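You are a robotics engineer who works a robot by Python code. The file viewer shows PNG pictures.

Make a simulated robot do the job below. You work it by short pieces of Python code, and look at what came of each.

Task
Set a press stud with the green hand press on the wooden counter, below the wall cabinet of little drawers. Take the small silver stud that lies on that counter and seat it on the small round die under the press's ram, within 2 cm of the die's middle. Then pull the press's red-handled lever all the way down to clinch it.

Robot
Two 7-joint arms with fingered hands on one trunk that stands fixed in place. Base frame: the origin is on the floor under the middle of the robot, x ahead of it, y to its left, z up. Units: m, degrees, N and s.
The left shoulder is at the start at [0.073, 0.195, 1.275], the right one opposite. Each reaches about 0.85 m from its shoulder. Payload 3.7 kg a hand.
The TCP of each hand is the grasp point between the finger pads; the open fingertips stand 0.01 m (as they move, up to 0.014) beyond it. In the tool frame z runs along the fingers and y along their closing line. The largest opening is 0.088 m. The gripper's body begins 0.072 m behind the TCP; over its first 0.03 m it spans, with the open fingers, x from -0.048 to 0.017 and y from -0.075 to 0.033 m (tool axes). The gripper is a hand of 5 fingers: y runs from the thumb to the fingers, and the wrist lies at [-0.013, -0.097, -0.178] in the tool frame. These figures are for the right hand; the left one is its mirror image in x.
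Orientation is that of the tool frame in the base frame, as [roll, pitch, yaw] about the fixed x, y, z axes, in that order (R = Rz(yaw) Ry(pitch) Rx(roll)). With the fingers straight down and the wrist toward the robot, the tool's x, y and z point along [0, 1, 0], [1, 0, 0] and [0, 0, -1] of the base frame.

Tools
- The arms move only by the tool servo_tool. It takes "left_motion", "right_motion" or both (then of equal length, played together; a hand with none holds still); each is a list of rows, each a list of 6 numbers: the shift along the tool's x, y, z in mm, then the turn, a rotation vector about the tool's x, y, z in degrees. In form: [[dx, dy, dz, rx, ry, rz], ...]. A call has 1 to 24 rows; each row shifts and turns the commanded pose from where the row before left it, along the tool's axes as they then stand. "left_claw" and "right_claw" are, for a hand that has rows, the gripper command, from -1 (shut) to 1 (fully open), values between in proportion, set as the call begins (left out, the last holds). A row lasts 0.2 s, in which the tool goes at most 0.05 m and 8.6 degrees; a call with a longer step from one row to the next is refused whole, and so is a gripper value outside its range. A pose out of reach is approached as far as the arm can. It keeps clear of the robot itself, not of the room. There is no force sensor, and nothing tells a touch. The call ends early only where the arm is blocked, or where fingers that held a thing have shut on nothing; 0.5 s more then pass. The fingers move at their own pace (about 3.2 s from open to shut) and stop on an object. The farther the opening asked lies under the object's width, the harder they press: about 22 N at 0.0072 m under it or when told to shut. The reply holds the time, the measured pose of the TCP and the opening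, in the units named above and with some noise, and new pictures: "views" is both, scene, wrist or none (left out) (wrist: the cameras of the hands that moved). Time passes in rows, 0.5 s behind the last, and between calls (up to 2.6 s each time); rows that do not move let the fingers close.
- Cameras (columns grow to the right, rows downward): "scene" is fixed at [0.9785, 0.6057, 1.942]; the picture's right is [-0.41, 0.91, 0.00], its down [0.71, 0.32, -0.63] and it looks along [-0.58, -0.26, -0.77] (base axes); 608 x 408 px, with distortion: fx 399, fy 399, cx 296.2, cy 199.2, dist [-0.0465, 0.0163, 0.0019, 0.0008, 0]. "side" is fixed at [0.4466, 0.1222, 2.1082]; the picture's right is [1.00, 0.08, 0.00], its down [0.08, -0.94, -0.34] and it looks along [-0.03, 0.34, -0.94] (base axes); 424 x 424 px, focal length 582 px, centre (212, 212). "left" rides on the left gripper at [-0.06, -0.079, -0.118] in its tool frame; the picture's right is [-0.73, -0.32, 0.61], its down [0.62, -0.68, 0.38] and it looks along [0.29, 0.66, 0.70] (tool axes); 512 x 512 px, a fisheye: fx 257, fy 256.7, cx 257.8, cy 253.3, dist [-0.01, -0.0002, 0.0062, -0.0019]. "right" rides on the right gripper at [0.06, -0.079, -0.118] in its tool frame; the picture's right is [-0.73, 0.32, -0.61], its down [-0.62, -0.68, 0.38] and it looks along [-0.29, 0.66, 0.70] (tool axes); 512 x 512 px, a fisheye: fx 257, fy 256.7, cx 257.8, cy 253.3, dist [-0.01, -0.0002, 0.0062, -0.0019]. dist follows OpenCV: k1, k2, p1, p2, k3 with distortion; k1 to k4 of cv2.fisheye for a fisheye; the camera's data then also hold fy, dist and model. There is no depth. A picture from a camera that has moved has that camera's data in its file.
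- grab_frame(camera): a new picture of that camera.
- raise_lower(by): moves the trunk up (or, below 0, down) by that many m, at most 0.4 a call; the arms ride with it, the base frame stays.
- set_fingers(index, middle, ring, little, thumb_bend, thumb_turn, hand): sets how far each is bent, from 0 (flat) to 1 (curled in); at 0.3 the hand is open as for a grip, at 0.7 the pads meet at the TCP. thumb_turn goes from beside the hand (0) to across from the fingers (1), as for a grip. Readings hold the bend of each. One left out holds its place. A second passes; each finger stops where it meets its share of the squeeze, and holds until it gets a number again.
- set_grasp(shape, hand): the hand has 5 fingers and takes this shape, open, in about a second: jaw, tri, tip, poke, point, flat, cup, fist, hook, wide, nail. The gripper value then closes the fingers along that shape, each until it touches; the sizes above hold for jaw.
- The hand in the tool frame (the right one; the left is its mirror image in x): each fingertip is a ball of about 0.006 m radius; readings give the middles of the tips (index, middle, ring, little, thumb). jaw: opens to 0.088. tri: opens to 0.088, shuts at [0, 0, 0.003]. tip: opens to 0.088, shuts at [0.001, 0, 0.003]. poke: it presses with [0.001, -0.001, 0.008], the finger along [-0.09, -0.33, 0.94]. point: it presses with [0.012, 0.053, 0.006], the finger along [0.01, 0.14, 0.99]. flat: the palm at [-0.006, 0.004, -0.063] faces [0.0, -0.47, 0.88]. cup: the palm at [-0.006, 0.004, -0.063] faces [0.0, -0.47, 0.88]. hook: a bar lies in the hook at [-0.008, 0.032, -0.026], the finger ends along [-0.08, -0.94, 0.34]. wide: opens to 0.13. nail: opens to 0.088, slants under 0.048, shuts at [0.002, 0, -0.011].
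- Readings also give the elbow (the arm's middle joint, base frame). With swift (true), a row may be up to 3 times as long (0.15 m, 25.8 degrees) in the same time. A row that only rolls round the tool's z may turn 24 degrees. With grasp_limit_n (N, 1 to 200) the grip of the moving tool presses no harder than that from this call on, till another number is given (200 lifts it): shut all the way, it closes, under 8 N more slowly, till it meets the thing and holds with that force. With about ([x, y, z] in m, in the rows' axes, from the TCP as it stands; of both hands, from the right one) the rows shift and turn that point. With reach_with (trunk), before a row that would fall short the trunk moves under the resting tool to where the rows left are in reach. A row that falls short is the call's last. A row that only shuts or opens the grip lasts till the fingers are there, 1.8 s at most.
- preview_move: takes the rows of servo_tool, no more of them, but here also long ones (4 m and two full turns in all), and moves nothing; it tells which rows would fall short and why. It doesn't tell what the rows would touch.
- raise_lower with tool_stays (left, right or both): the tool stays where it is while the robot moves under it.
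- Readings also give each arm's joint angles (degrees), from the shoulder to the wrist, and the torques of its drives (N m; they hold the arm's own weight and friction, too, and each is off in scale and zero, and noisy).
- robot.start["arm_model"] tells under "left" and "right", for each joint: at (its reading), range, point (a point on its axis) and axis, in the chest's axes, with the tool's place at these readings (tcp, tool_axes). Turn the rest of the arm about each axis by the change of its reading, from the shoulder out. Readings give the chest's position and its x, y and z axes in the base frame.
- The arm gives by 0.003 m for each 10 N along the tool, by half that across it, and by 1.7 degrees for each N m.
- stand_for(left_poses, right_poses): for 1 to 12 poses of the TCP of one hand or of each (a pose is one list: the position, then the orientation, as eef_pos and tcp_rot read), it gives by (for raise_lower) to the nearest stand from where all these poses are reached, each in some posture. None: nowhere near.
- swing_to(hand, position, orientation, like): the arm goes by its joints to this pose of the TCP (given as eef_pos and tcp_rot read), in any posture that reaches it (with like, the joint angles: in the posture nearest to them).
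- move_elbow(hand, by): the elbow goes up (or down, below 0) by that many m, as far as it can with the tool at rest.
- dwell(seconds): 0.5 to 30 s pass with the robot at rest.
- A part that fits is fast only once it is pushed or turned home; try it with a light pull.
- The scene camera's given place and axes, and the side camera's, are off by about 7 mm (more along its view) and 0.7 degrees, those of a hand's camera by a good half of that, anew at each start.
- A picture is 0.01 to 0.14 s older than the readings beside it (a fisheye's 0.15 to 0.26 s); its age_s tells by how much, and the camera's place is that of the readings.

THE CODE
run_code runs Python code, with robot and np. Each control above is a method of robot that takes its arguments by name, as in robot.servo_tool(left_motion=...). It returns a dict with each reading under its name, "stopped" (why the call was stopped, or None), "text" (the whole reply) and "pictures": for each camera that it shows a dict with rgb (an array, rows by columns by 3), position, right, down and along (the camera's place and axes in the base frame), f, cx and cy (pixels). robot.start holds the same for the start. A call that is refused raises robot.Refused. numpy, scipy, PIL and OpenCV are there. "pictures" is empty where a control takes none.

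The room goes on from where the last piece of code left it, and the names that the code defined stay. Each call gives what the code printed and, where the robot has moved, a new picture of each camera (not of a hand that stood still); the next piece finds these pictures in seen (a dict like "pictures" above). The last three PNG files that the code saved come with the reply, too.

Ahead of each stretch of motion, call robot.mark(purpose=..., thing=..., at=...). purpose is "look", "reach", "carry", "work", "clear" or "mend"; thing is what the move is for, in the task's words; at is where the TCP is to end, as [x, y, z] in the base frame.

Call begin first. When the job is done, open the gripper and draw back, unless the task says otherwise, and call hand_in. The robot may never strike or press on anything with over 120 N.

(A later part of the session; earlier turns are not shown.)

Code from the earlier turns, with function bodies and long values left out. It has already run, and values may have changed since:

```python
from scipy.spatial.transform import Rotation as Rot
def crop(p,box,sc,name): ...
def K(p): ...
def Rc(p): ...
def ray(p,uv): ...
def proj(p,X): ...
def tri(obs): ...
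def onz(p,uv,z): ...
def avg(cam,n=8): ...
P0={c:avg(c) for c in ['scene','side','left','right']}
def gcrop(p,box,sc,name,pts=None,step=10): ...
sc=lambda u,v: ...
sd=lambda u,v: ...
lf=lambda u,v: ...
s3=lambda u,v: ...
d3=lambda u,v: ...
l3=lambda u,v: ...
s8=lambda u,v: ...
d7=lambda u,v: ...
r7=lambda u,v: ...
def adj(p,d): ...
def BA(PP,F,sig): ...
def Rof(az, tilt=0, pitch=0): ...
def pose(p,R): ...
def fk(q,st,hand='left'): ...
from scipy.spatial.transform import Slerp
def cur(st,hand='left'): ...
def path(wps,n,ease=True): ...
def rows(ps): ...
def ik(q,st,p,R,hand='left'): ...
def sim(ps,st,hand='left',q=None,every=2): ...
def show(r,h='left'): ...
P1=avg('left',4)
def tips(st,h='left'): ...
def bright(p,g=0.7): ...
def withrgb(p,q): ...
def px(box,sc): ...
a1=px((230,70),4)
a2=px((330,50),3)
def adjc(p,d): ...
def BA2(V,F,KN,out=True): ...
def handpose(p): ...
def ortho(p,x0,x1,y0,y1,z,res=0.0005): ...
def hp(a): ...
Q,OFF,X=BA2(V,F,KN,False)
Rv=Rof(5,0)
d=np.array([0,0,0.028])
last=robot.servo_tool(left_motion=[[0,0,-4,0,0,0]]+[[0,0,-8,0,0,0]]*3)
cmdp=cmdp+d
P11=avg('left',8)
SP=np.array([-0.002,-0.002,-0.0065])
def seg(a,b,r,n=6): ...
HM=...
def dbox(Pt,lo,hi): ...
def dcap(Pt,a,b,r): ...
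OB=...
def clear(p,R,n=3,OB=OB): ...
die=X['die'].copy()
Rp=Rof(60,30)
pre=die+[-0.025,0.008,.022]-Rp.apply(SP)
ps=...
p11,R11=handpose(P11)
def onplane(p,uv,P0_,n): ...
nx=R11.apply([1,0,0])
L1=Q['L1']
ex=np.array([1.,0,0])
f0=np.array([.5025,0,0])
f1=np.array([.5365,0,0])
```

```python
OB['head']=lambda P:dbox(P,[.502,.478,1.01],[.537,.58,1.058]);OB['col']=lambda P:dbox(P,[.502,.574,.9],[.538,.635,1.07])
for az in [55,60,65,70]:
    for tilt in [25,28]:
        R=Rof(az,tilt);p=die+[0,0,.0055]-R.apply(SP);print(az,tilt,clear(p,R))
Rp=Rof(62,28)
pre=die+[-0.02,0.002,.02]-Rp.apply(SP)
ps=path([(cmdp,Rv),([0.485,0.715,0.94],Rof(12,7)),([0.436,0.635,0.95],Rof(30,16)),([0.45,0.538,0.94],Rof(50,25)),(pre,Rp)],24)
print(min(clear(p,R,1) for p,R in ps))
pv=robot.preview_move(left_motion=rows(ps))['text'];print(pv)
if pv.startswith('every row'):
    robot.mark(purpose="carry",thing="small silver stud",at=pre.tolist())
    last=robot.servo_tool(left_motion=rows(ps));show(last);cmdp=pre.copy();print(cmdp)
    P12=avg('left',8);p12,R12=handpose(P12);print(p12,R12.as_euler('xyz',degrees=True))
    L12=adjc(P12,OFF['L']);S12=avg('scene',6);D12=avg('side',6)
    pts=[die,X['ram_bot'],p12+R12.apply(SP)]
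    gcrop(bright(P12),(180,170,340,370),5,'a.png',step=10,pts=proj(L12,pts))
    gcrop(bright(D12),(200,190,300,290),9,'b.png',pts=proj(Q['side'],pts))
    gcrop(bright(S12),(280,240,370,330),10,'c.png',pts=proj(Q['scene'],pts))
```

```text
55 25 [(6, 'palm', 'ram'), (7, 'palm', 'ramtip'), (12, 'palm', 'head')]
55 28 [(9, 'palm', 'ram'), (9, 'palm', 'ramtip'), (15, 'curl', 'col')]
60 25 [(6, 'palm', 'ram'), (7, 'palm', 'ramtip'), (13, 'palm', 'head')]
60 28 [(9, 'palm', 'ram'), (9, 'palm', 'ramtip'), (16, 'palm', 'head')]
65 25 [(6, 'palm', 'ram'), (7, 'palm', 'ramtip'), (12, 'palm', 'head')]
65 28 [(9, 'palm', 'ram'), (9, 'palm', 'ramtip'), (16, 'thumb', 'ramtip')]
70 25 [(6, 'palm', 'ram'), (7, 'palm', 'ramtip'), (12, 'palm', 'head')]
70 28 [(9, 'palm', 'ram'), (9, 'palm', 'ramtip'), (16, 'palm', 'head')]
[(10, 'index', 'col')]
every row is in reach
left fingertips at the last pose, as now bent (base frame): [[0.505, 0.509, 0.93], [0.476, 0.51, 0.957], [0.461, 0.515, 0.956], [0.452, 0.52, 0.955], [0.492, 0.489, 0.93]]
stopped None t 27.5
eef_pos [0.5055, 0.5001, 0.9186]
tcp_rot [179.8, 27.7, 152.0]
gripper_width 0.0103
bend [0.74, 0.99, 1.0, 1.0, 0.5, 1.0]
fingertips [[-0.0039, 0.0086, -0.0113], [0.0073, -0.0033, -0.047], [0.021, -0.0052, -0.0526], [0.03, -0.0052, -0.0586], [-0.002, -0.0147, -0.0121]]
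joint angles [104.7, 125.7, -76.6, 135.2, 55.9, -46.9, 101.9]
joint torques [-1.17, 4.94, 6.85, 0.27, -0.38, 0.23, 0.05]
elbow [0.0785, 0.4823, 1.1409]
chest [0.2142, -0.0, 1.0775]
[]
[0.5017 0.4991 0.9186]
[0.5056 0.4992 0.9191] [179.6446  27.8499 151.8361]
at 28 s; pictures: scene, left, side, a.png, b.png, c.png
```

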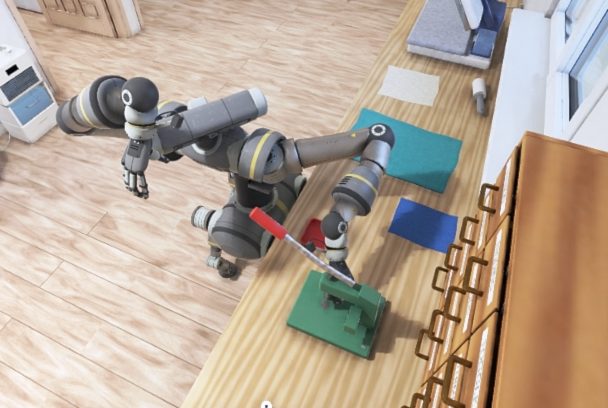

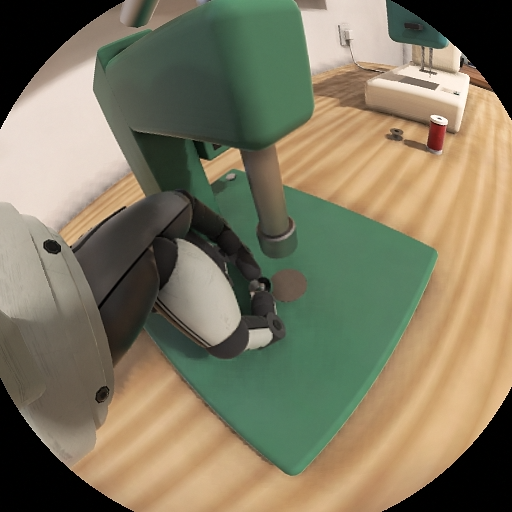

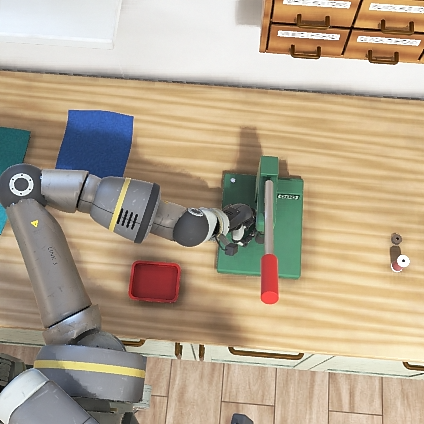

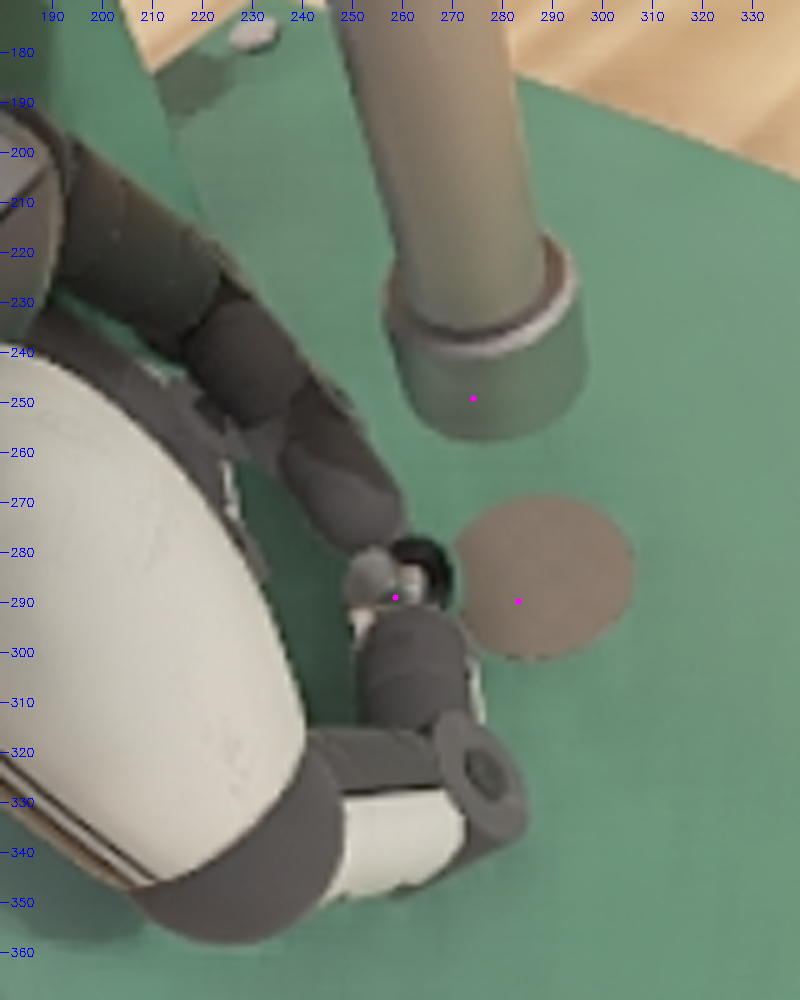

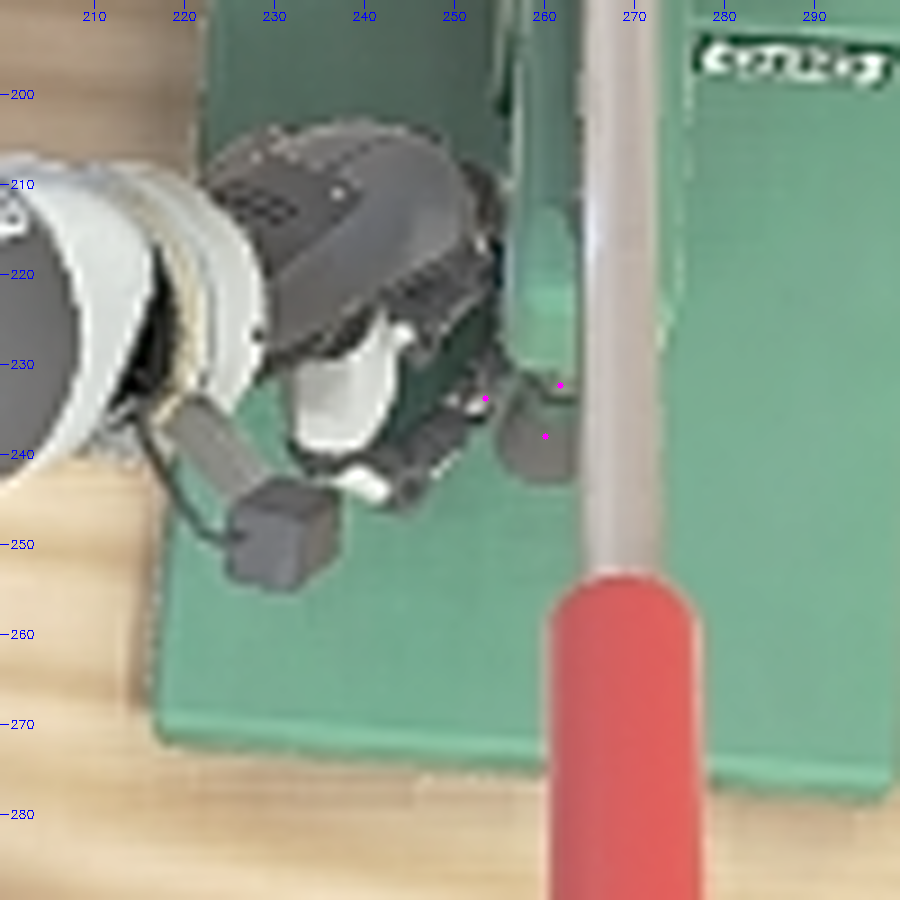

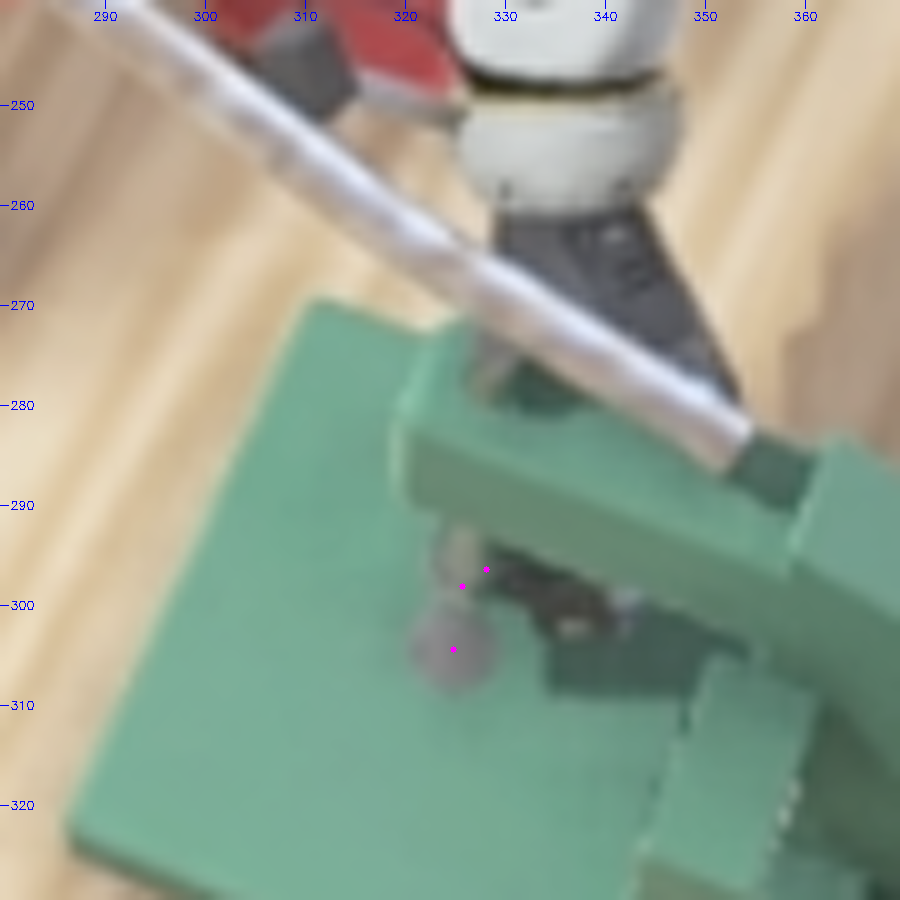

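```python
d12=onz(L12,(288.3,284.8),0.905);s12=p12+R12.apply(SP)
print(d12,s12,np.linalg.norm(onz(L12,(270.5,287),0.905)-onz(L12,(306.3,282.5),0.905)),np.linalg.norm(onz(Q['scene'],(320.6,304.3),0.905)-onz(Q['scene'],(329.2,304.3),0.905)))
d=d12+[0,0,0.005]-s12+Rof(62).apply([0.001,0,0]);print(d)
ps=path([(cmdp,Rp),(cmdp+d*[.9,.9,.55],Rp),(cmdp+d,Rp)],7)
robot.mark(purpose="carry",thing="small silver stud",at=(cmdp+d).tolist())
last=robot.servo_tool(left_motion=rows(ps));show(last);cmdp=cmdp+d;print(cmdp)
P13=avg('left',8);p13,R13=handpose(P13);print(p13,R13.as_euler('xyz',degrees=True))
L13=adjc(P13,OFF['L'])
gcrop(bright(P13),(205,200,315,360),7,'a.png',step=5,pts=proj(L13,[d12]))
gcrop(bright(avg('side',6)),(220,200,290,270),12,'b.png')
gcrop(bright(avg('scene',6)),(300,270,360,325),14,'c.png')
```

```text
[0.5247 0.4957 0.905 ] [0.5035 0.4979 0.9258] 0.024072279906669578 0.023802144027047657
[ 0.0203 -0.0018 -0.0158]
stopped None t 29.4
eef_pos [0.523, 0.4975, 0.9032]
tcp_rot [179.7, 27.7, 151.8]
gripper_width 0.0103
bend [0.74, 0.99, 1.0, 1.0, 0.5, 1.0]
fingertips [[-0.0039, 0.0086, -0.0113], [0.0073, -0.0033, -0.047], [0.021, -0.0052, -0.0526], [0.03, -0.0052, -0.0586], [-0.002, -0.0147, -0.0121]]
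joint angles [104.2, 121.2, -78.0, 133.4, 51.7, -47.8, 105.4]
joint torques [0.17, 5.47, 6.13, 0.5, -0.42, 0.23, 0.06]
elbow [0.0993, 0.4987, 1.1305]
chest [0.2141, -0.0, 1.0775]
[]
[0.522  0.4974 0.9028]
[0.523  0.4977 0.9036] [179.657   27.8155 151.8536]
at 29 s; pictures: scene, left, side, a.png, b.png, c.png
```

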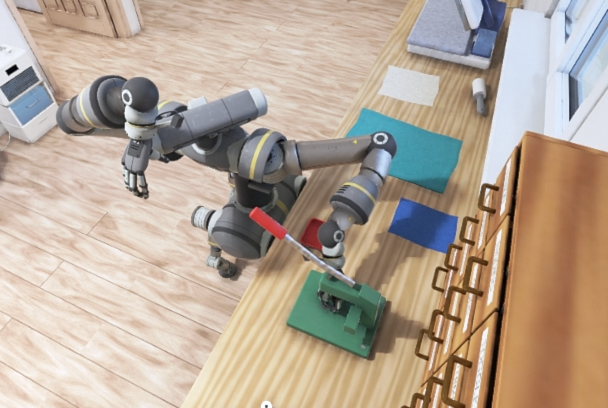

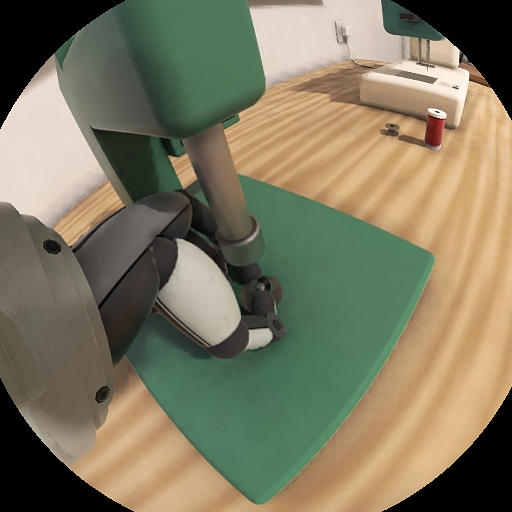

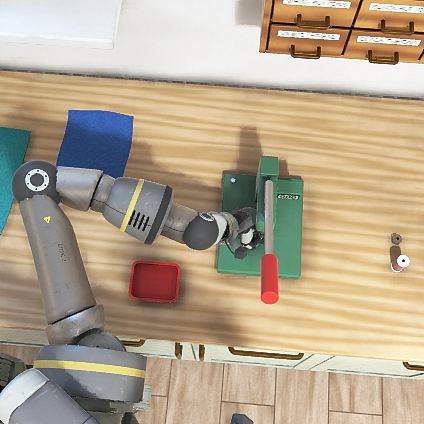

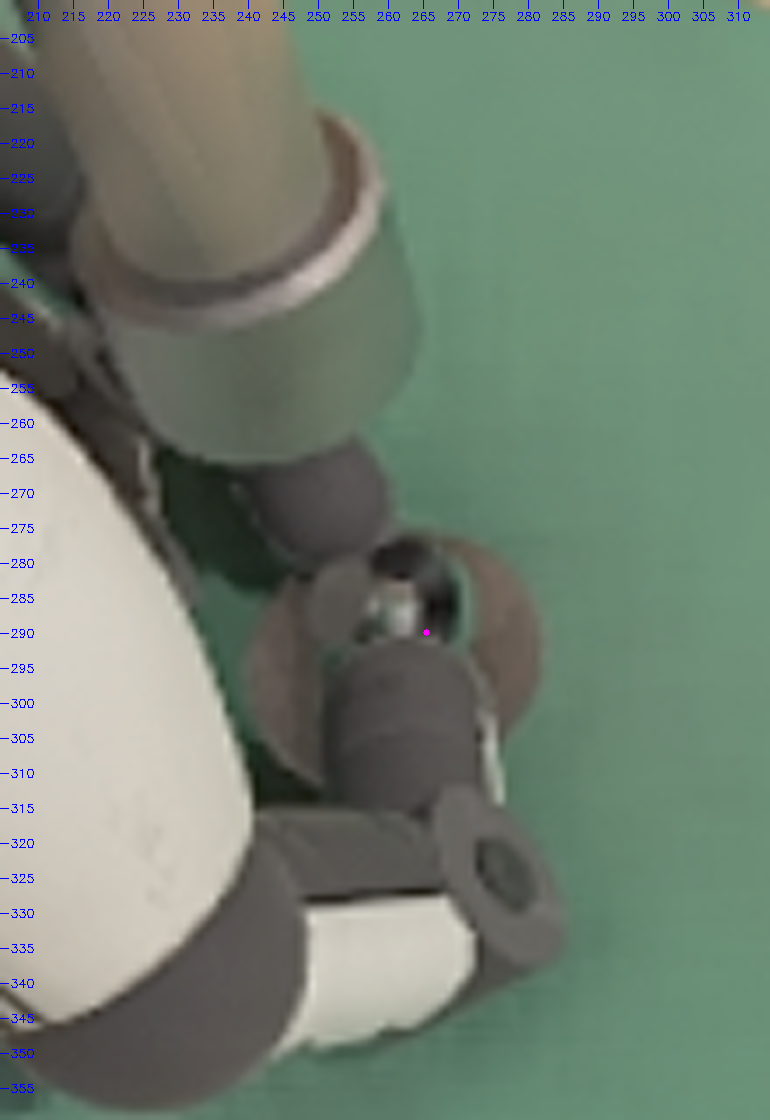

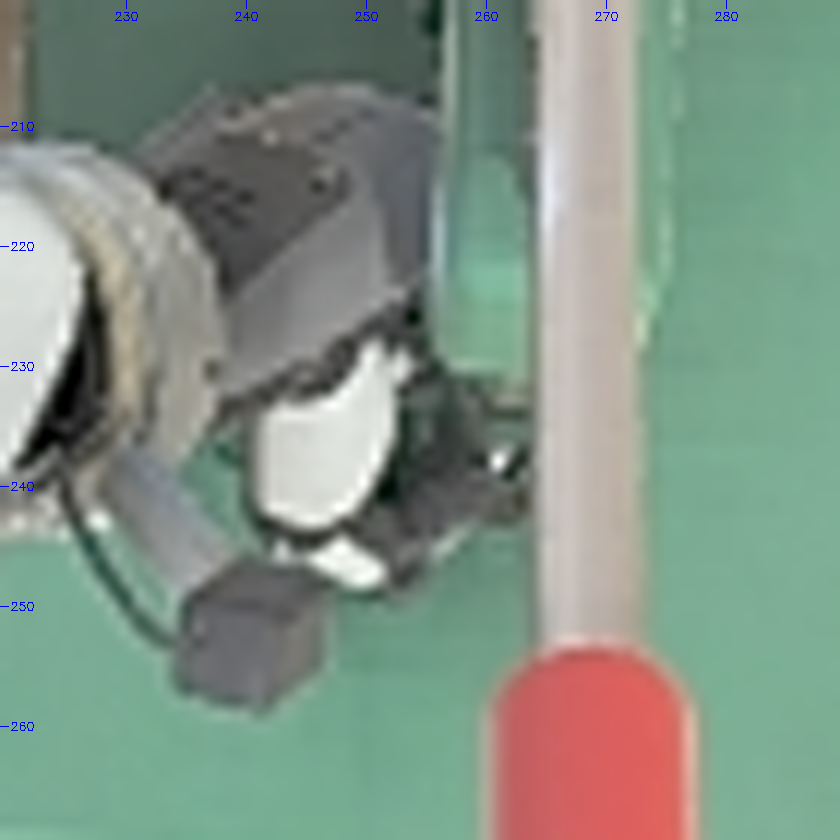

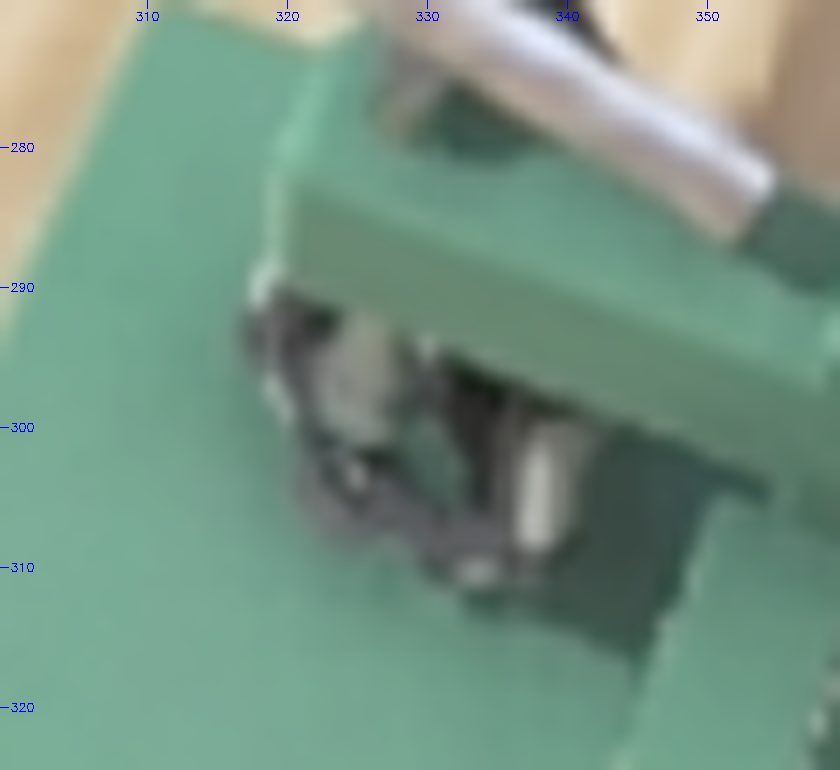

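```python
b7=px((205,200),7);b5=px((180,170),5)
e13=[b7(*u) for u in [(440,534),(490,552),(527,590),(543,645),(533,700),(510,735),(320,793),(280,762),(252,715),(246,670),(258,622),(290,580)]]
e12=[b5(*u) for u in [(550,494),(600,508),(628,540),(636,572),(622,615),(585,647),(535,660),(490,648),(462,618),(455,565),(475,524),(510,501)]]
def circ(L,e,z):
    Pq=np.array([onz(L,u,z) for u in e])[:,:2];A=np.c_[2*Pq,np.ones(len(Pq))];s=np.linalg.lstsq(A,(Pq**2).sum(1),rcond=None)[0]
    return s[:2],2*np.sqrt(s[2]+s[:2]@s[:2])
for z in [0.900,0.905,0.910]: print(z,circ(L12,e12,z),circ(L13,e13,z))
print(p13+R13.apply(SP))
```

```text
0.9 (array([0.5272, 0.4986]), np.float64(0.026375425954732672)) (array([0.5226, 0.4992]), np.float64(0.027020744733050942))
0.905 (array([0.525 , 0.4962]), np.float64(0.025488626589749954)) (array([0.521 , 0.4964]), np.float64(0.02600655524887393))
0.91 (array([0.5228, 0.4938]), np.float64(0.024601827224677242)) (array([0.5193, 0.4936]), np.float64(0.024992365764679104))
[0.5209 0.4965 0.9103]
at 29 s; pictures: none, as the robot has not moved
```

```python
d=np.array([0,0,-0.0012])
robot.mark(purpose="carry",thing="small silver stud",at=(cmdp+d).tolist())
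last=robot.servo_tool(left_motion=rows([(cmdp,Rp),(cmdp+d,Rp)]));show(last);cmdp=cmdp+d
gcrop(bright(avg('left',4)),(205,240,315,360),7,'c.png',step=5)
robot.mark(purpose="clear",thing="small silver stud",at=cmdp.tolist())
last=robot.servo_tool(left_motion=[[0]*6],left_claw=-0.4);show(last)
P14=avg('left',8);p14,R14=handpose(P14);print(p14)
gcrop(bright(P14),(205,240,315,360),7,'a.png',step=5)
gcrop(bright(avg('side',6)),(220,200,290,270),12,'b.png')
```

```text
stopped None t 29.9
eef_pos [0.5215, 0.4987, 0.902]
tcp_rot [179.7, 27.7, 151.8]
gripper_width 0.0098
bend [0.74, 0.99, 1.0, 1.0, 0.5, 1.0]
fingertips [[-0.0039, 0.0086, -0.0113], [0.0073, -0.0033, -0.047], [0.021, -0.0052, -0.0526], [0.03, -0.0052, -0.0586], [-0.002, -0.0147, -0.0121]]
joint angles [104.2, 121.2, -78.2, 133.4, 51.5, -47.7, 105.6]
joint torques [-0.14, 4.62, 6.73, 0.19, -0.38, 0.16, 0.05]
elbow [0.0993, 0.4987, 1.1305]
chest [0.2141, -0.0, 1.0775]
[]
stopped None t 31.4
eef_pos [0.5217, 0.4987, 0.9019]
tcp_rot [179.7, 27.7, 151.8]
gripper_width 0.0266
bend [0.7, 0.94, 0.96, 0.97, 0.5, 1.0]
fingertips [[-0.0023, 0.019, -0.0108], [0.0075, -0.0032, -0.0402], [0.0207, -0.0057, -0.0475], [0.032, -0.0063, -0.0532], [-0.0019, -0.02, -0.0121]]
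joint angles [104.2, 121.2, -78.2, 133.4, 51.4, -47.7, 105.6]
joint torques [0.01, 5.29, 6.46, 0.37, -0.39, 0.16, 0.01]
elbow [0.0993, 0.4987, 1.1305]
chest [0.2141, -0.0, 1.0775]
[]
[0.5226 0.4982 0.9032]
at 31 s; pictures: scene, left, side, c.png, a.png, b.png
```

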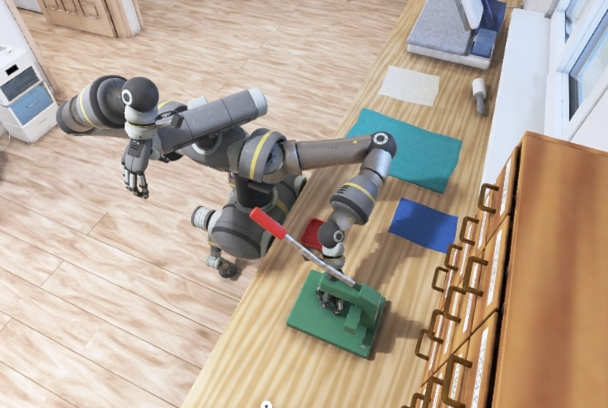

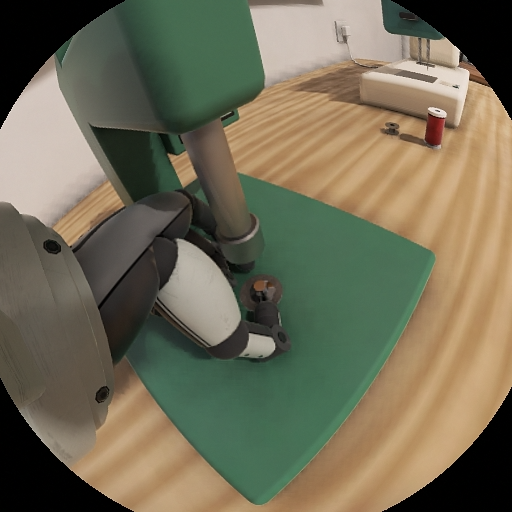

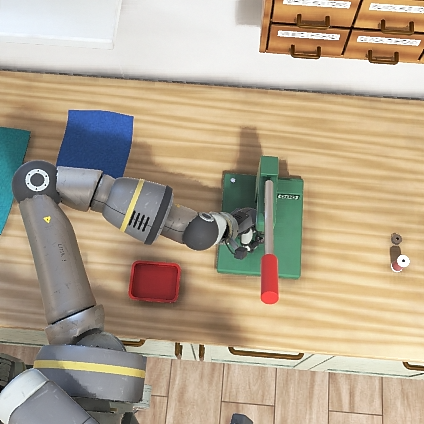

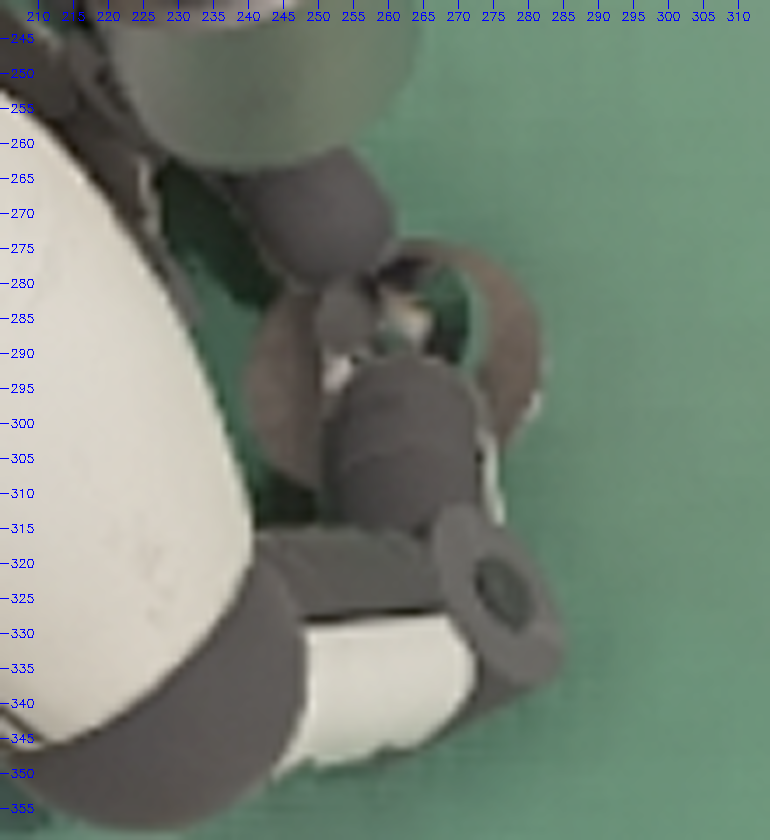

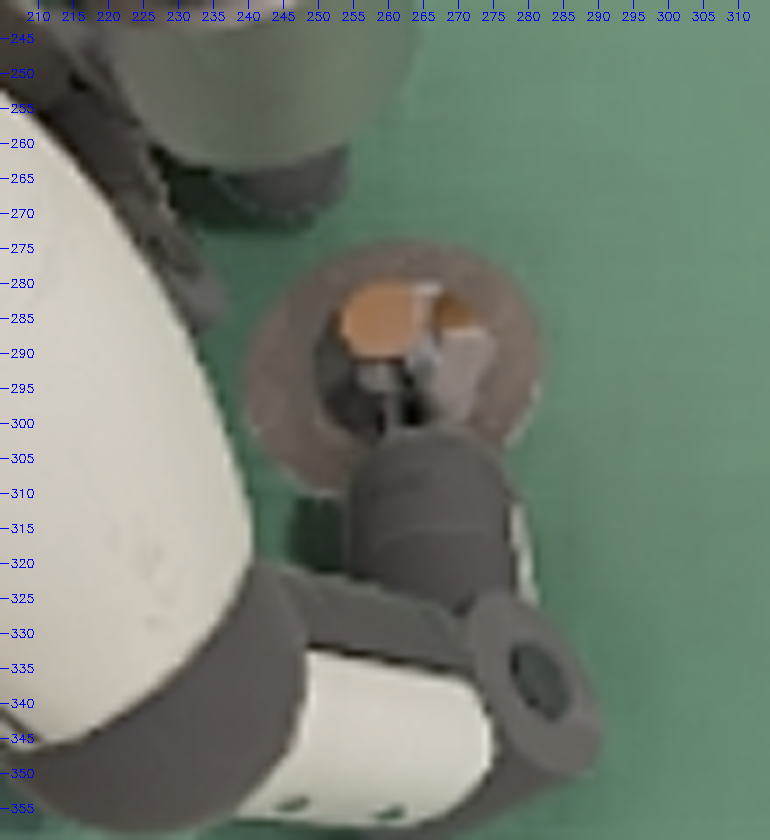

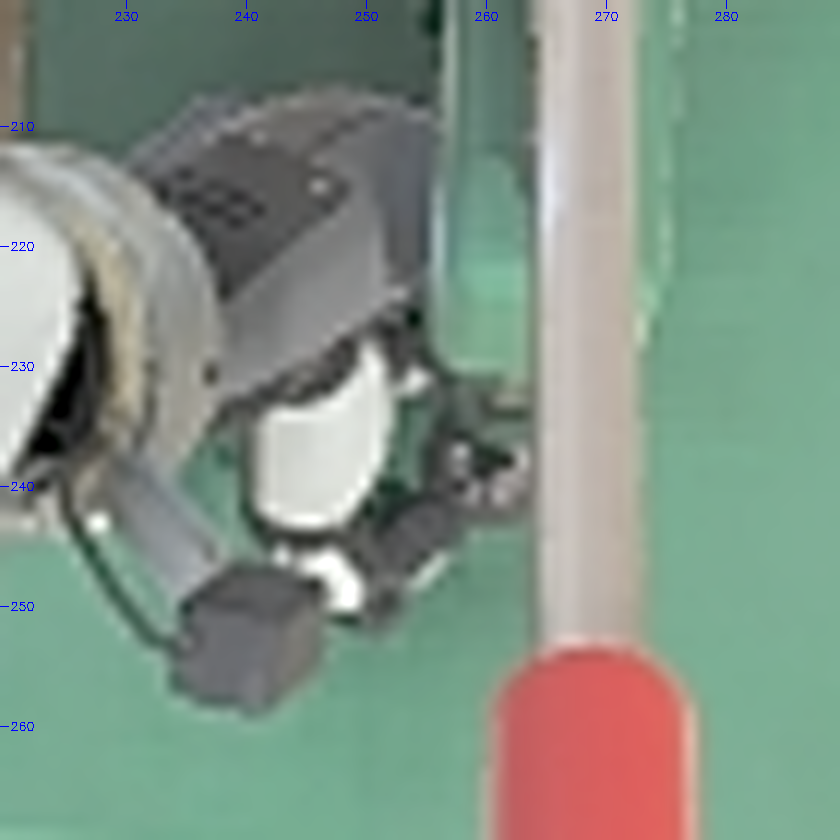

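```python
he=X['handle_end'].copy();hs=X['handle_start'].copy();piv=X['lever_root'].copy();he[0]=hs[0]=piv[0]=0.5196
ax=(hs-he)/np.linalg.norm(hs-he);print(he,hs,piv,ax)
print('handle dia',np.linalg.norm(onz(Q['side'],d7(392,900),1.19)-onz(Q['side'],d7(510,900),1.19)))
gcrop(bright(P12),(80,0,260,180),5,'a.png',pts=proj(adj(L12,np.array([-.004,0,0,0,0,0])),[piv]))
def about(pR,th,piv):
    Rx=Rot.from_euler('x',th,degrees=True);return (piv+Rx.apply(pR[0]-piv),Rx*pR[1])
pr,Rr=cur(last,'right')
for phi,psi in [(0,0),(10,0),(10,10),(20,0)]:
    Rh=Rot.from_rotvec(-ax*np.radians(psi))*Rot.from_euler('x',phi,degrees=True)*Rof(0)
    g=he+ax*0.035+Rh.apply([0,0,0.006])
    ps=path([(pr,Rr),(g+Rh.apply([-0.06,0,-0.075]),Rh),(g+Rh.apply([-0.01,0,-0.035]),Rh),(g,Rh)],14)+[about((g,Rh),t,piv) for t in range(5,55,5)]
    print(phi,psi);sim(ps,last,'right',every=7)
    print(robot.preview_move(right_motion=rows(ps))['text'])
```

```text
[0.5196 0.3024 1.227 ] [0.5196 0.3767 1.1765] [0.5196 0.5592 1.0756] [ 0.      0.8273 -0.5617]
handle dia 0.0276339199874093
0 0
0 [0.537 0.055 1.247] [168.  10. -69.  85. -74. 115. -98.] 0.0001 elb [ 0.475 -0.226  1.29 ] wr [0.484 0.043 1.442] cam [ 0.487 -0.005  1.38 ]
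7 [0.521 0.219 1.276] [ 170.  -21.  -59.   54.  -97.  115. -104.] 0.024 elb [ 0.443 -0.052  1.279] wr [0.456 0.206 1.448] cam [0.45  0.159 1.399]
14 [0.52  0.331 1.201] [ 170.  -23.  -71.   43.  -95.  105. -101.] 0.1351 elb [ 0.442 -0.039  1.271] wr [0.516 0.22  1.422] cam [0.441 0.271 1.319]
21 [0.52  0.3   1.048] [ 155.  -10.  -87.  103. -114.   74.  -44.] 0.0001 elb [ 0.514 -0.105  1.216] wr [0.423 0.188 1.186] cam [0.441 0.184 1.11 ]
24 [0.52  0.316 0.982] [ 144.  -10.  -96.  110. -139.   68.  -23.] 0.0001 elb [ 0.539 -0.106  1.154] wr [0.423 0.172 1.087] cam [0.441 0.187 1.012]
right hand would fall short: row 2, 3, 4, 6, 8, 9, 10, 11, 12, 18, 19, 20, 21, 22, 23, 24 (row 2: joint 1, 6 at its end (1 is at the shoulder); short by 0.008 m and 0.0 degrees; another posture of the arm reaches the last pose; with reach_with the robot looks for a place from which the rows are in reach)
right fingertips at the last pose, as now bent (base frame): [[0.569, 0.322, 0.986], [0.57, 0.313, 0.975], [0.57, 0.302, 0.966], [0.568, 0.282, 0.966], [0.47, 0.317, 0.983]]
10 0
0 [0.537 0.055 1.247] [168.  10. -69.  85. -74. 115. -98.] 0.0001 elb [ 0.475 -0.226  1.29 ] wr [0.484 0.043 1.442] cam [ 0.487 -0.005  1.38 ]
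7 [0.521 0.21  1.265] [170. -14. -61.  67. -92. 112. -94.] 0.0001 elb [ 0.455 -0.091  1.289] wr [0.435 0.175 1.445] cam [0.449 0.135 1.378]
14 [0.52  0.332 1.201] [170. -23. -71.  52. -94.  98. -91.] 0.0765 elb [ 0.442 -0.039  1.271] wr [0.475 0.239 1.401] cam [0.441 0.253 1.307]
21 [0.52  0.301 1.049] [ 151.   -8.  -87.  109. -124.   71.  -35.] 0.0001 elb [ 0.529 -0.122  1.195] wr [0.423 0.167 1.165] cam [0.441 0.175 1.09 ]
24 [0.52  0.317 0.983] [ 138.   -8.  -97.  114. -153.   69.  -16.] 0.0001 elb [ 0.551 -0.118  1.119] wr [0.423 0.157 1.061] cam [0.441 0.185 0.99 ]
right hand would fall short: row 6, 7, 8, 9, 10, 11, 12, 18, 19, 20, 21, 22, 23, 24 (row 6: the arm would meet the robot's body; short by 0.003 m and 0.0 degrees; another posture of the arm reaches the last pose; with reach_with the robot looks for a place from which the rows are in reach)
right fingertips at the last pose, as now bent (base frame): [[0.569, 0.322, 0.988], [0.57, 0.315, 0.975], [0.57, 0.306, 0.964], [0.568, 0.286, 0.961], [0.47, 0.318, 0.984]]
10 10
0 [0.537 0.055 1.247] [168.  10. -69.  85. -74. 115. -98.] 0.0001 elb [ 0.475 -0.226  1.29 ] wr [0.484 0.043 1.442] cam [ 0.487 -0.005  1.38 ]
7 [0.521 0.21  1.264] [170. -11. -62.  73. -95. 108. -95.] 0.0001 elb [ 0.458 -0.103  1.291] wr [0.419 0.167 1.435] cam [0.443 0.129 1.37 ]
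14 [0.52  0.332 1.201] [ 170.  -23.  -71.   61. -100.   95.  -92.] 0.0478 elb [ 0.442 -0.039  1.271] wr [0.437 0.251 1.377] cam [0.435 0.245 1.295]
21 [0.52  0.301 1.049] [ 148.   -9.  -87.  112. -136.   79.  -36.] 0.0001 elb [ 0.534 -0.112  1.176] wr [0.404 0.167 1.147] cam [0.435 0.176 1.075]
24 [0.52  0.317 0.983] [ 135.  -11.  -98.  114. -162.   78.  -18.] 0.0001 elb [ 0.549 -0.104  1.104] wr [0.404 0.162 1.043] cam [0.435 0.189 0.976]
right hand would fall short: row 7, 8, 9, 10, 11, 12, 18, 19, 20, 21, 22, 23, 24 (row 7: the arm would meet the robot's body; short by 0.018 m and 2.0 degrees; another posture of the arm reaches the last pose; with reach_with the robot looks for a place from which the rows are in reach)
right fingertips at the last pose, as now bent (base frame): [[0.568, 0.32, 0.996], [0.571, 0.313, 0.984], [0.573, 0.304, 0.974], [0.57, 0.284, 0.97], [0.472, 0.321, 0.976]]
20 0
0 [0.537 0.055 1.247] [168.  10. -69.  85. -74. 115. -98.] 0.0001 elb [ 0.475 -0.226  1.29 ] wr [0.484 0.043 1.442] cam [ 0.487 -0.005  1.38 ]
7 [0.521 0.204 1.252] [170.  -6. -66.  78. -86. 101. -85.] 0.0001 elb [ 0.465 -0.133  1.295] wr [0.434 0.145 1.425] cam [0.448 0.115 1.354]
14 [0.52  0.333 1.202] [170. -23. -72.  63. -94.  90. -81.] 0.0129 elb [ 0.442 -0.039  1.27 ] wr [0.431 0.253 1.369] cam [0.441 0.237 1.292]
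21 [0.52  0.302 1.049] [ 146.   -5.  -88.  114. -137.   70.  -26.] 0.0001 elb [ 0.542 -0.134  1.168] wr [0.423 0.149 1.141] cam [0.441 0.171 1.068]
24 [0.52  0.317 0.984] [ 140.   -8. -103.  115. -164.   67.    1.] 0.0064 elb [ 0.55  -0.12   1.125] wr [0.423 0.146 1.033] cam [0.441 0.186 0.968]
right hand would fall short: row 8, 9, 10, 11, 12, 13, 14, 18, 19, 20, 21, 22, 23, 24 (row 8: the arm would meet the robot's body; short by 0.005 m and 1.0 degrees; another posture of the arm reaches the last pose; with reach_with the robot looks for a place from which the rows are in reach)
right fingertips at the last pose, as now bent (base frame): [[0.569, 0.322, 0.989], [0.57, 0.318, 0.976], [0.57, 0.31, 0.964], [0.568, 0.291, 0.957], [0.47, 0.319, 0.985]]
at 31 s; pictures: scene, side, a.png
```

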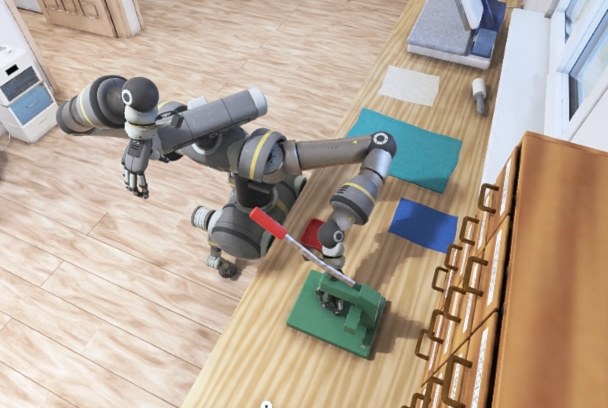

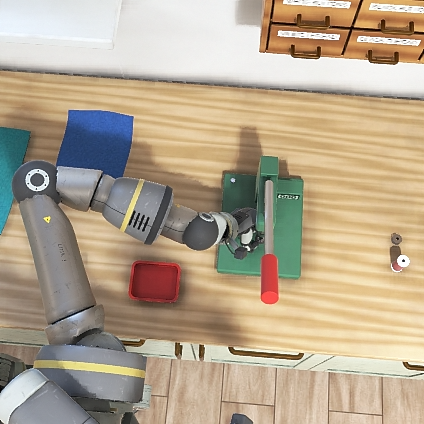

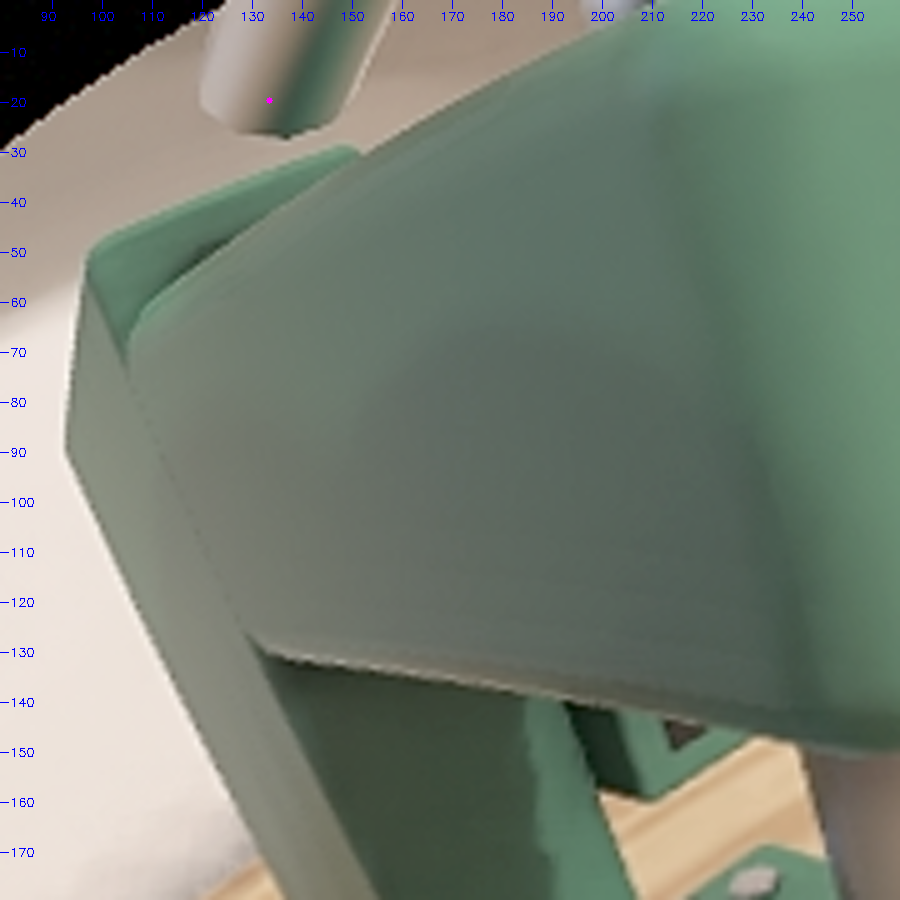

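```python
Rm=Rof(45,15);pm=np.array([0.415,0.50,1.0])
psA=path([(cmdp,Rp),(cmdp+Rp.apply([0.001,0,-0.014]),Rp),([0.465,0.508,0.942],Rof(58,26)),(pm,Rm)],11)
print([clear(p,R,1)[0] for p,R in psA])
qA=sim(psA,last,every=3)
print(robot.preview_move(left_motion=rows(psA))['text'])
for phi,psi in [(-34,0),(-34,10),(-25,10),(-34,20)]:
    Rh=Rot.from_rotvec(-ax*np.radians(psi))*Rot.from_euler('x',phi,degrees=True)*Rof(0)
    g=he+ax*0.03+Rh.apply([0,0,0.010])
    wB=[(pm,Rm),([0.40,0.43,1.2],Slerp([0,1],Rot.concatenate([Rm,Rh]))(0.7)),(g+Rh.apply([0,-0.04,-0.07]),Rh),(g+Rh.apply([0,0,-0.04]),Rh),(g,Rh)]
    ps=path(wB,30)+[about((g,Rh),t,piv) for t in np.arange(2,62,2)]
    print(phi,psi);sim(ps,last,q=qA,every=6)
    pp=psA[::4]+path(wB,12)+[about((g,Rh),t,piv) for t in [10,20,30,35,40,45,50,55,60]]
    print(len(pp)-1,robot.preview_move(left_motion=rows(pp))['text'])
```

```text
ent (base frame): [[0.428, 0.514, 1.011], [0.401, 0.51, 1.037], [0.388, 0.519, 1.041], [0.38, 0.526, 1.043], [0.401, 0.486, 1.012]]
-34 0
0 [0.415 0.5   1.   ] [100. 146. -62. 134.  98. -45.  50.] 0.0001 elb [0.006 0.404 1.199] wr [0.305 0.473 1.168] cam [0.379 0.425 1.13 ]
6 [0.406 0.486 1.069] [106. 145. -52. 126. 118. -58.  32.] 0.0 elb [-0.003  0.406  1.179] wr [0.289 0.487 1.236] cam [0.355 0.426 1.202]
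12 [0.4   0.453 1.161] [106. 138. -38. 114. 135. -75.  22.] 0.0 elb [0.019 0.43  1.176] wr [0.283 0.499 1.32 ] cam [0.333 0.421 1.295]
18 [0.424 0.399 1.236] [ 95. 130. -20. 104. 147. -82.  21.] 0.0001 elb [0.071 0.456 1.2  ] wr [0.317 0.489 1.383] cam [0.346 0.399 1.369]
24 [0.509 0.351 1.248] [ 74. 125.  -4. 100. 151. -73.  21.] 0.0 elb [0.145 0.47  1.234] wr [0.412 0.461 1.389] cam [0.43  0.367 1.38 ]
30 [0.52  0.322 1.202] [ 76. 123.  -9. 111. 147. -64.  24.] 0.0001 elb [0.141 0.475 1.224] wr [0.423 0.432 1.342] cam [0.441 0.338 1.333]
36 [0.52  0.301 1.15 ] [ 75. 128. -10. 122. 139. -57.  26.] 0.0001 elb [0.132 0.459 1.245] wr [0.423 0.379 1.31 ] cam [0.441 0.289 1.282]
42 [0.52  0.291 1.094] [ 70. 135. -10. 133. 128. -47.  30.] 0.0 elb [0.131 0.435 1.275] wr [0.423 0.334 1.267] cam [0.441 0.252 1.221]
48 [0.52  0.293 1.038] [ 62. 144. -12. 142. 111. -35.  40.] 0.0 elb [0.148 0.393 1.321] wr [0.423 0.299 1.216] cam [0.441 0.229 1.154]
54 [0.52  0.306 0.983] [ 51. 147. -11. 144.  78. -35.  67.] 0.0474 elb [0.194 0.382 1.34 ] wr [0.439 0.29  1.178] cam [0.441 0.22  1.083]
60 [0.52  0.331 0.933] [ 39. 142. -11. 144.  51. -50.  84.] 0.0851 elb [0.254 0.404 1.325] wr [0.459 0.292 1.123] cam [0.441 0.225 1.013]
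24 left hand would fall short: row 21, 22, 23, 24 (row 21: joint 4 at its end (1 is at the shoulder); short by 0.024 m and 5.0 degrees; the last pose is in reach with the trunk moved by 0.1 m; with reach_with the robot looks for a place from which the rows are in reach)
left fingertips at the last pose, as now bent (base frame): [[0.54, 0.325, 0.942], [0.518, 0.32, 0.972], [0.515, 0.329, 0.985], [0.514, 0.336, 0.994], [0.501, 0.325, 0.943]]
-34 10
0 [0.415 0.5   1.   ] [100. 146. -62. 134.  98. -45.  50.] 0.0001 elb [0.006 0.404 1.199] wr [0.305 0.473 1.168] cam [0.379 0.425 1.13 ]
6 [0.406 0.488 1.069] [107. 146. -53. 127. 116. -56.  33.] 0.0 elb [-0.007  0.402  1.177] wr [0.285 0.485 1.232] cam [0.352 0.425 1.2  ]
12 [0.4   0.455 1.16 ] [109. 140. -40. 117. 133. -70.  24.] 0.0 elb [0.006 0.422 1.165] wr [0.269 0.492 1.31 ] cam [0.325 0.417 1.288]
18 [0.419 0.397 1.231] [104. 133. -25. 110. 144. -74.  24.] 0.0001 elb [0.044 0.449 1.178] wr [0.288 0.476 1.365] cam [0.327 0.388 1.354]
24 [0.501 0.349 1.245] [ 86. 125. -12. 109. 145. -64.  26.] 0.0 elb [0.112 0.473 1.209] wr [0.374 0.448 1.369] cam [0.403 0.356 1.363]
30 [0.521 0.322 1.202] [ 86. 124. -15. 118. 141. -55.  29.] 0.0001 elb [0.116 0.475 1.207] wr [0.395 0.421 1.326] cam [0.423 0.329 1.321]
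36 [0.521 0.301 1.15 ] [ 83. 129. -16. 129. 132. -47.  31.] 0.0001 elb [0.105 0.458 1.23 ] wr [0.395 0.372 1.292] cam [0.423 0.283 1.267]
42 [0.521 0.291 1.094] [ 77. 137. -17. 139. 119. -37.  36.] 0.0 elb [0.103 0.43  1.266] wr [0.395 0.331 1.248] cam [0.423 0.25  1.206]
48 [0.521 0.293 1.038] [ 66. 147. -18. 144.  93. -24.  55.] 0.0364 elb [0.123 0.384 1.319] wr [0.404 0.312 1.212] cam [0.423 0.229 1.139]
54 [0.521 0.306 0.984] [ 60. 141. -19. 144.  58. -38.  78.] 0.1013 elb [0.161 0.414 1.308] wr [0.424 0.318 1.178] cam [0.423 0.223 1.069]
60 [0.521 0.331 0.933] [ 50. 133. -22. 144.  35. -56.  84.] 0.1341 elb [0.212 0.447 1.284] wr [0.442 0.329 1.115] cam [0.423 0.232 0.999]
24 left hand would fall short: row 19, 20, 21, 22, 23, 24 (row 19: joint 4 at its end (1 is at the shoulder); short by 0.02 m and 4.0 degrees; the last pose is in reach with the trunk moved by 0.1 m; with reach_with the robot looks for a place from which the rows are in reach)
left fingertips at the last pose, as now bent (base frame): [[0.54, 0.323, 0.944], [0.513, 0.321, 0.971], [0.509, 0.33, 0.983], [0.507, 0.337, 0.992], [0.501, 0.326, 0.939]]
-25 10
0 [0.415 0.5   1.   ] [100. 146. -62. 134.  98. -45.  50.] 0.0001 elb [0.006 0.404 1.199] wr [0.305 0.473 1.168] cam [0.379 0.425 1.13 ]
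6 [0.405 0.488 1.07 ] [106. 146. -52. 128. 115. -56.  34.] 0.0 elb [-0.007  0.401  1.181] wr [0.286 0.48  1.234] cam [0.354 0.422 1.199]
12 [0.4   0.454 1.161] [107. 141. -37. 118. 131. -70.  23.] 0.0 elb [0.006 0.417 1.174] wr [0.272 0.479 1.317] cam [0.327 0.406 1.288]
18 [0.42  0.391 1.235] [100. 135. -20. 112. 142. -74.  23.] 0.0001 elb [0.042 0.438 1.198] wr [0.291 0.45  1.38 ] cam [0.33  0.365 1.357]
24 [0.5   0.343 1.249] [ 81. 130.  -7. 110. 143. -65.  24.] 0.0 elb [0.106 0.453 1.238] wr [0.373 0.419 1.389] cam [0.403 0.33  1.368]
30 [0.521 0.323 1.201] [ 81. 129. -11. 118. 139. -55.  28.] 0.0001 elb [0.111 0.457 1.235] wr [0.395 0.399 1.341] cam [0.425 0.31  1.321]
36 [0.521 0.302 1.149] [ 78. 135. -12. 130. 129. -46.  31.] 0.0001 elb [0.102 0.434 1.261] wr [0.395 0.347 1.302] cam [0.425 0.264 1.264]
42 [0.521 0.292 1.094] [ 72. 144. -12. 141. 115. -35.  39.] 0.0 elb [0.104 0.394 1.302] wr [0.395 0.305 1.253] cam [0.425 0.232 1.198]
48 [0.521 0.294 1.038] [ 64. 147. -12. 144.  83. -33.  65.] 0.0553 elb [0.133 0.381 1.325] wr [0.409 0.29  1.221] cam [0.425 0.213 1.127]
54 [0.521 0.308 0.984] [ 55. 143. -12. 144.  55. -47.  83.] 0.122 elb [0.18  0.401 1.324] wr [0.434 0.295 1.183] cam [0.425 0.21  1.054]
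60 [0.521 0.332 0.934] [ 39. 138. -14. 144.  33. -66.  91.] 0.1503 elb [0.254 0.421 1.31 ] wr [0.457 0.304 1.109] cam [0.425 0.222 0.982]
24 left hand would fall short: row 18, 19, 20, 21, 22, 23, 24 (row 18: joint 4 at its end (1 is at the shoulder); short by 0.007 m and 1.0 degrees; the last pose is in reach with the trunk moved by 0.1 m; with reach_with the robot looks for a place from which the rows are in reach)
left fingertips at the last pose, as now bent (base frame): [[0.54, 0.323, 0.944], [0.513, 0.316, 0.969], [0.508, 0.323, 0.983], [0.506, 0.328, 0.993], [0.501, 0.325, 0.939]]
-34 20
0 [0.415 0.5   1.   ] [100. 146. -62. 134.  98. -45.  50.] 0.0001 elb [0.006 0.404 1.199] wr [0.305 0.473 1.168] cam [0.379 0.425 1.13 ]
6 [0.406 0.49  1.071] [107. 146. -54. 128. 115. -55.  34.] 0.0 elb [-0.011  0.399  1.174] wr [0.28  0.483 1.23 ] cam [0.35  0.425 1.199]
12 [0.4   0.457 1.16 ] [112. 142. -41. 120. 131. -66.  26.] 0.0 elb [-0.006  0.414  1.155] wr [0.257 0.485 1.301] cam [0.317 0.413 1.282]
18 [0.416 0.395 1.226] [111. 136. -29. 117. 141. -67.  26.] 0.0001 elb [0.02  0.438 1.156] wr [0.264 0.46  1.344] cam [0.31  0.377 1.337]
24 [0.494 0.346 1.24 ] [ 97. 127. -20. 118. 139. -54.  31.] 0.0 elb [0.079 0.467 1.187] wr [0.342 0.432 1.344] cam [0.379 0.343 1.343]
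30 [0.523 0.322 1.202] [ 93. 127. -22. 125. 134. -44.  35.] 0.0001 elb [0.09  0.469 1.196] wr [0.371 0.407 1.306] cam [0.408 0.319 1.305]
36 [0.523 0.301 1.15 ] [ 89. 133. -22. 135. 124. -36.  37.] 0.0001 elb [0.078 0.448 1.222] wr [0.371 0.363 1.27 ] cam [0.408 0.276 1.251]
42 [0.523 0.291 1.095] [ 80. 143. -23. 144. 107. -22.  46.] 0.0102 elb [0.077 0.406 1.274] wr [0.373 0.33  1.229] cam [0.408 0.246 1.188]
48 [0.523 0.293 1.039] [ 76. 142. -25. 144.  66. -26.  74.] 0.0913 elb [0.096 0.411 1.282] wr [0.387 0.337 1.21 ] cam [0.408 0.23  1.12 ]
54 [0.523 0.306 0.984] [ 75. 133. -33. 144.  42. -42.  80.] 0.1532 elb [0.12  0.449 1.252] wr [0.401 0.357 1.165] cam [0.408 0.228 1.051]
60 [0.523 0.331 0.933] [ 69. 125. -44. 144.  19. -58.  79.] 0.1761 elb [0.159 0.479 1.226] wr [0.413 0.372 1.088] cam [0.408 0.24  0.983]
24 left hand would fall short: row 18, 19, 20, 21, 22, 23, 24 (row 18: joint 4 at its end (1 is at the shoulder); short by 0.032 m and 7.0 degrees; the last pose is in reach with the trunk moved by 0.1 m; with reach_with the robot looks for a place from which the rows are in reach)
left fingertips at the last pose, as now bent (base frame): [[0.539, 0.322, 0.948], [0.508, 0.321, 0.969], [0.503, 0.331, 0.981], [0.5, 0.338, 0.99], [0.502, 0.327, 0.936]]
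at 31 s; pictures: scene, side
```

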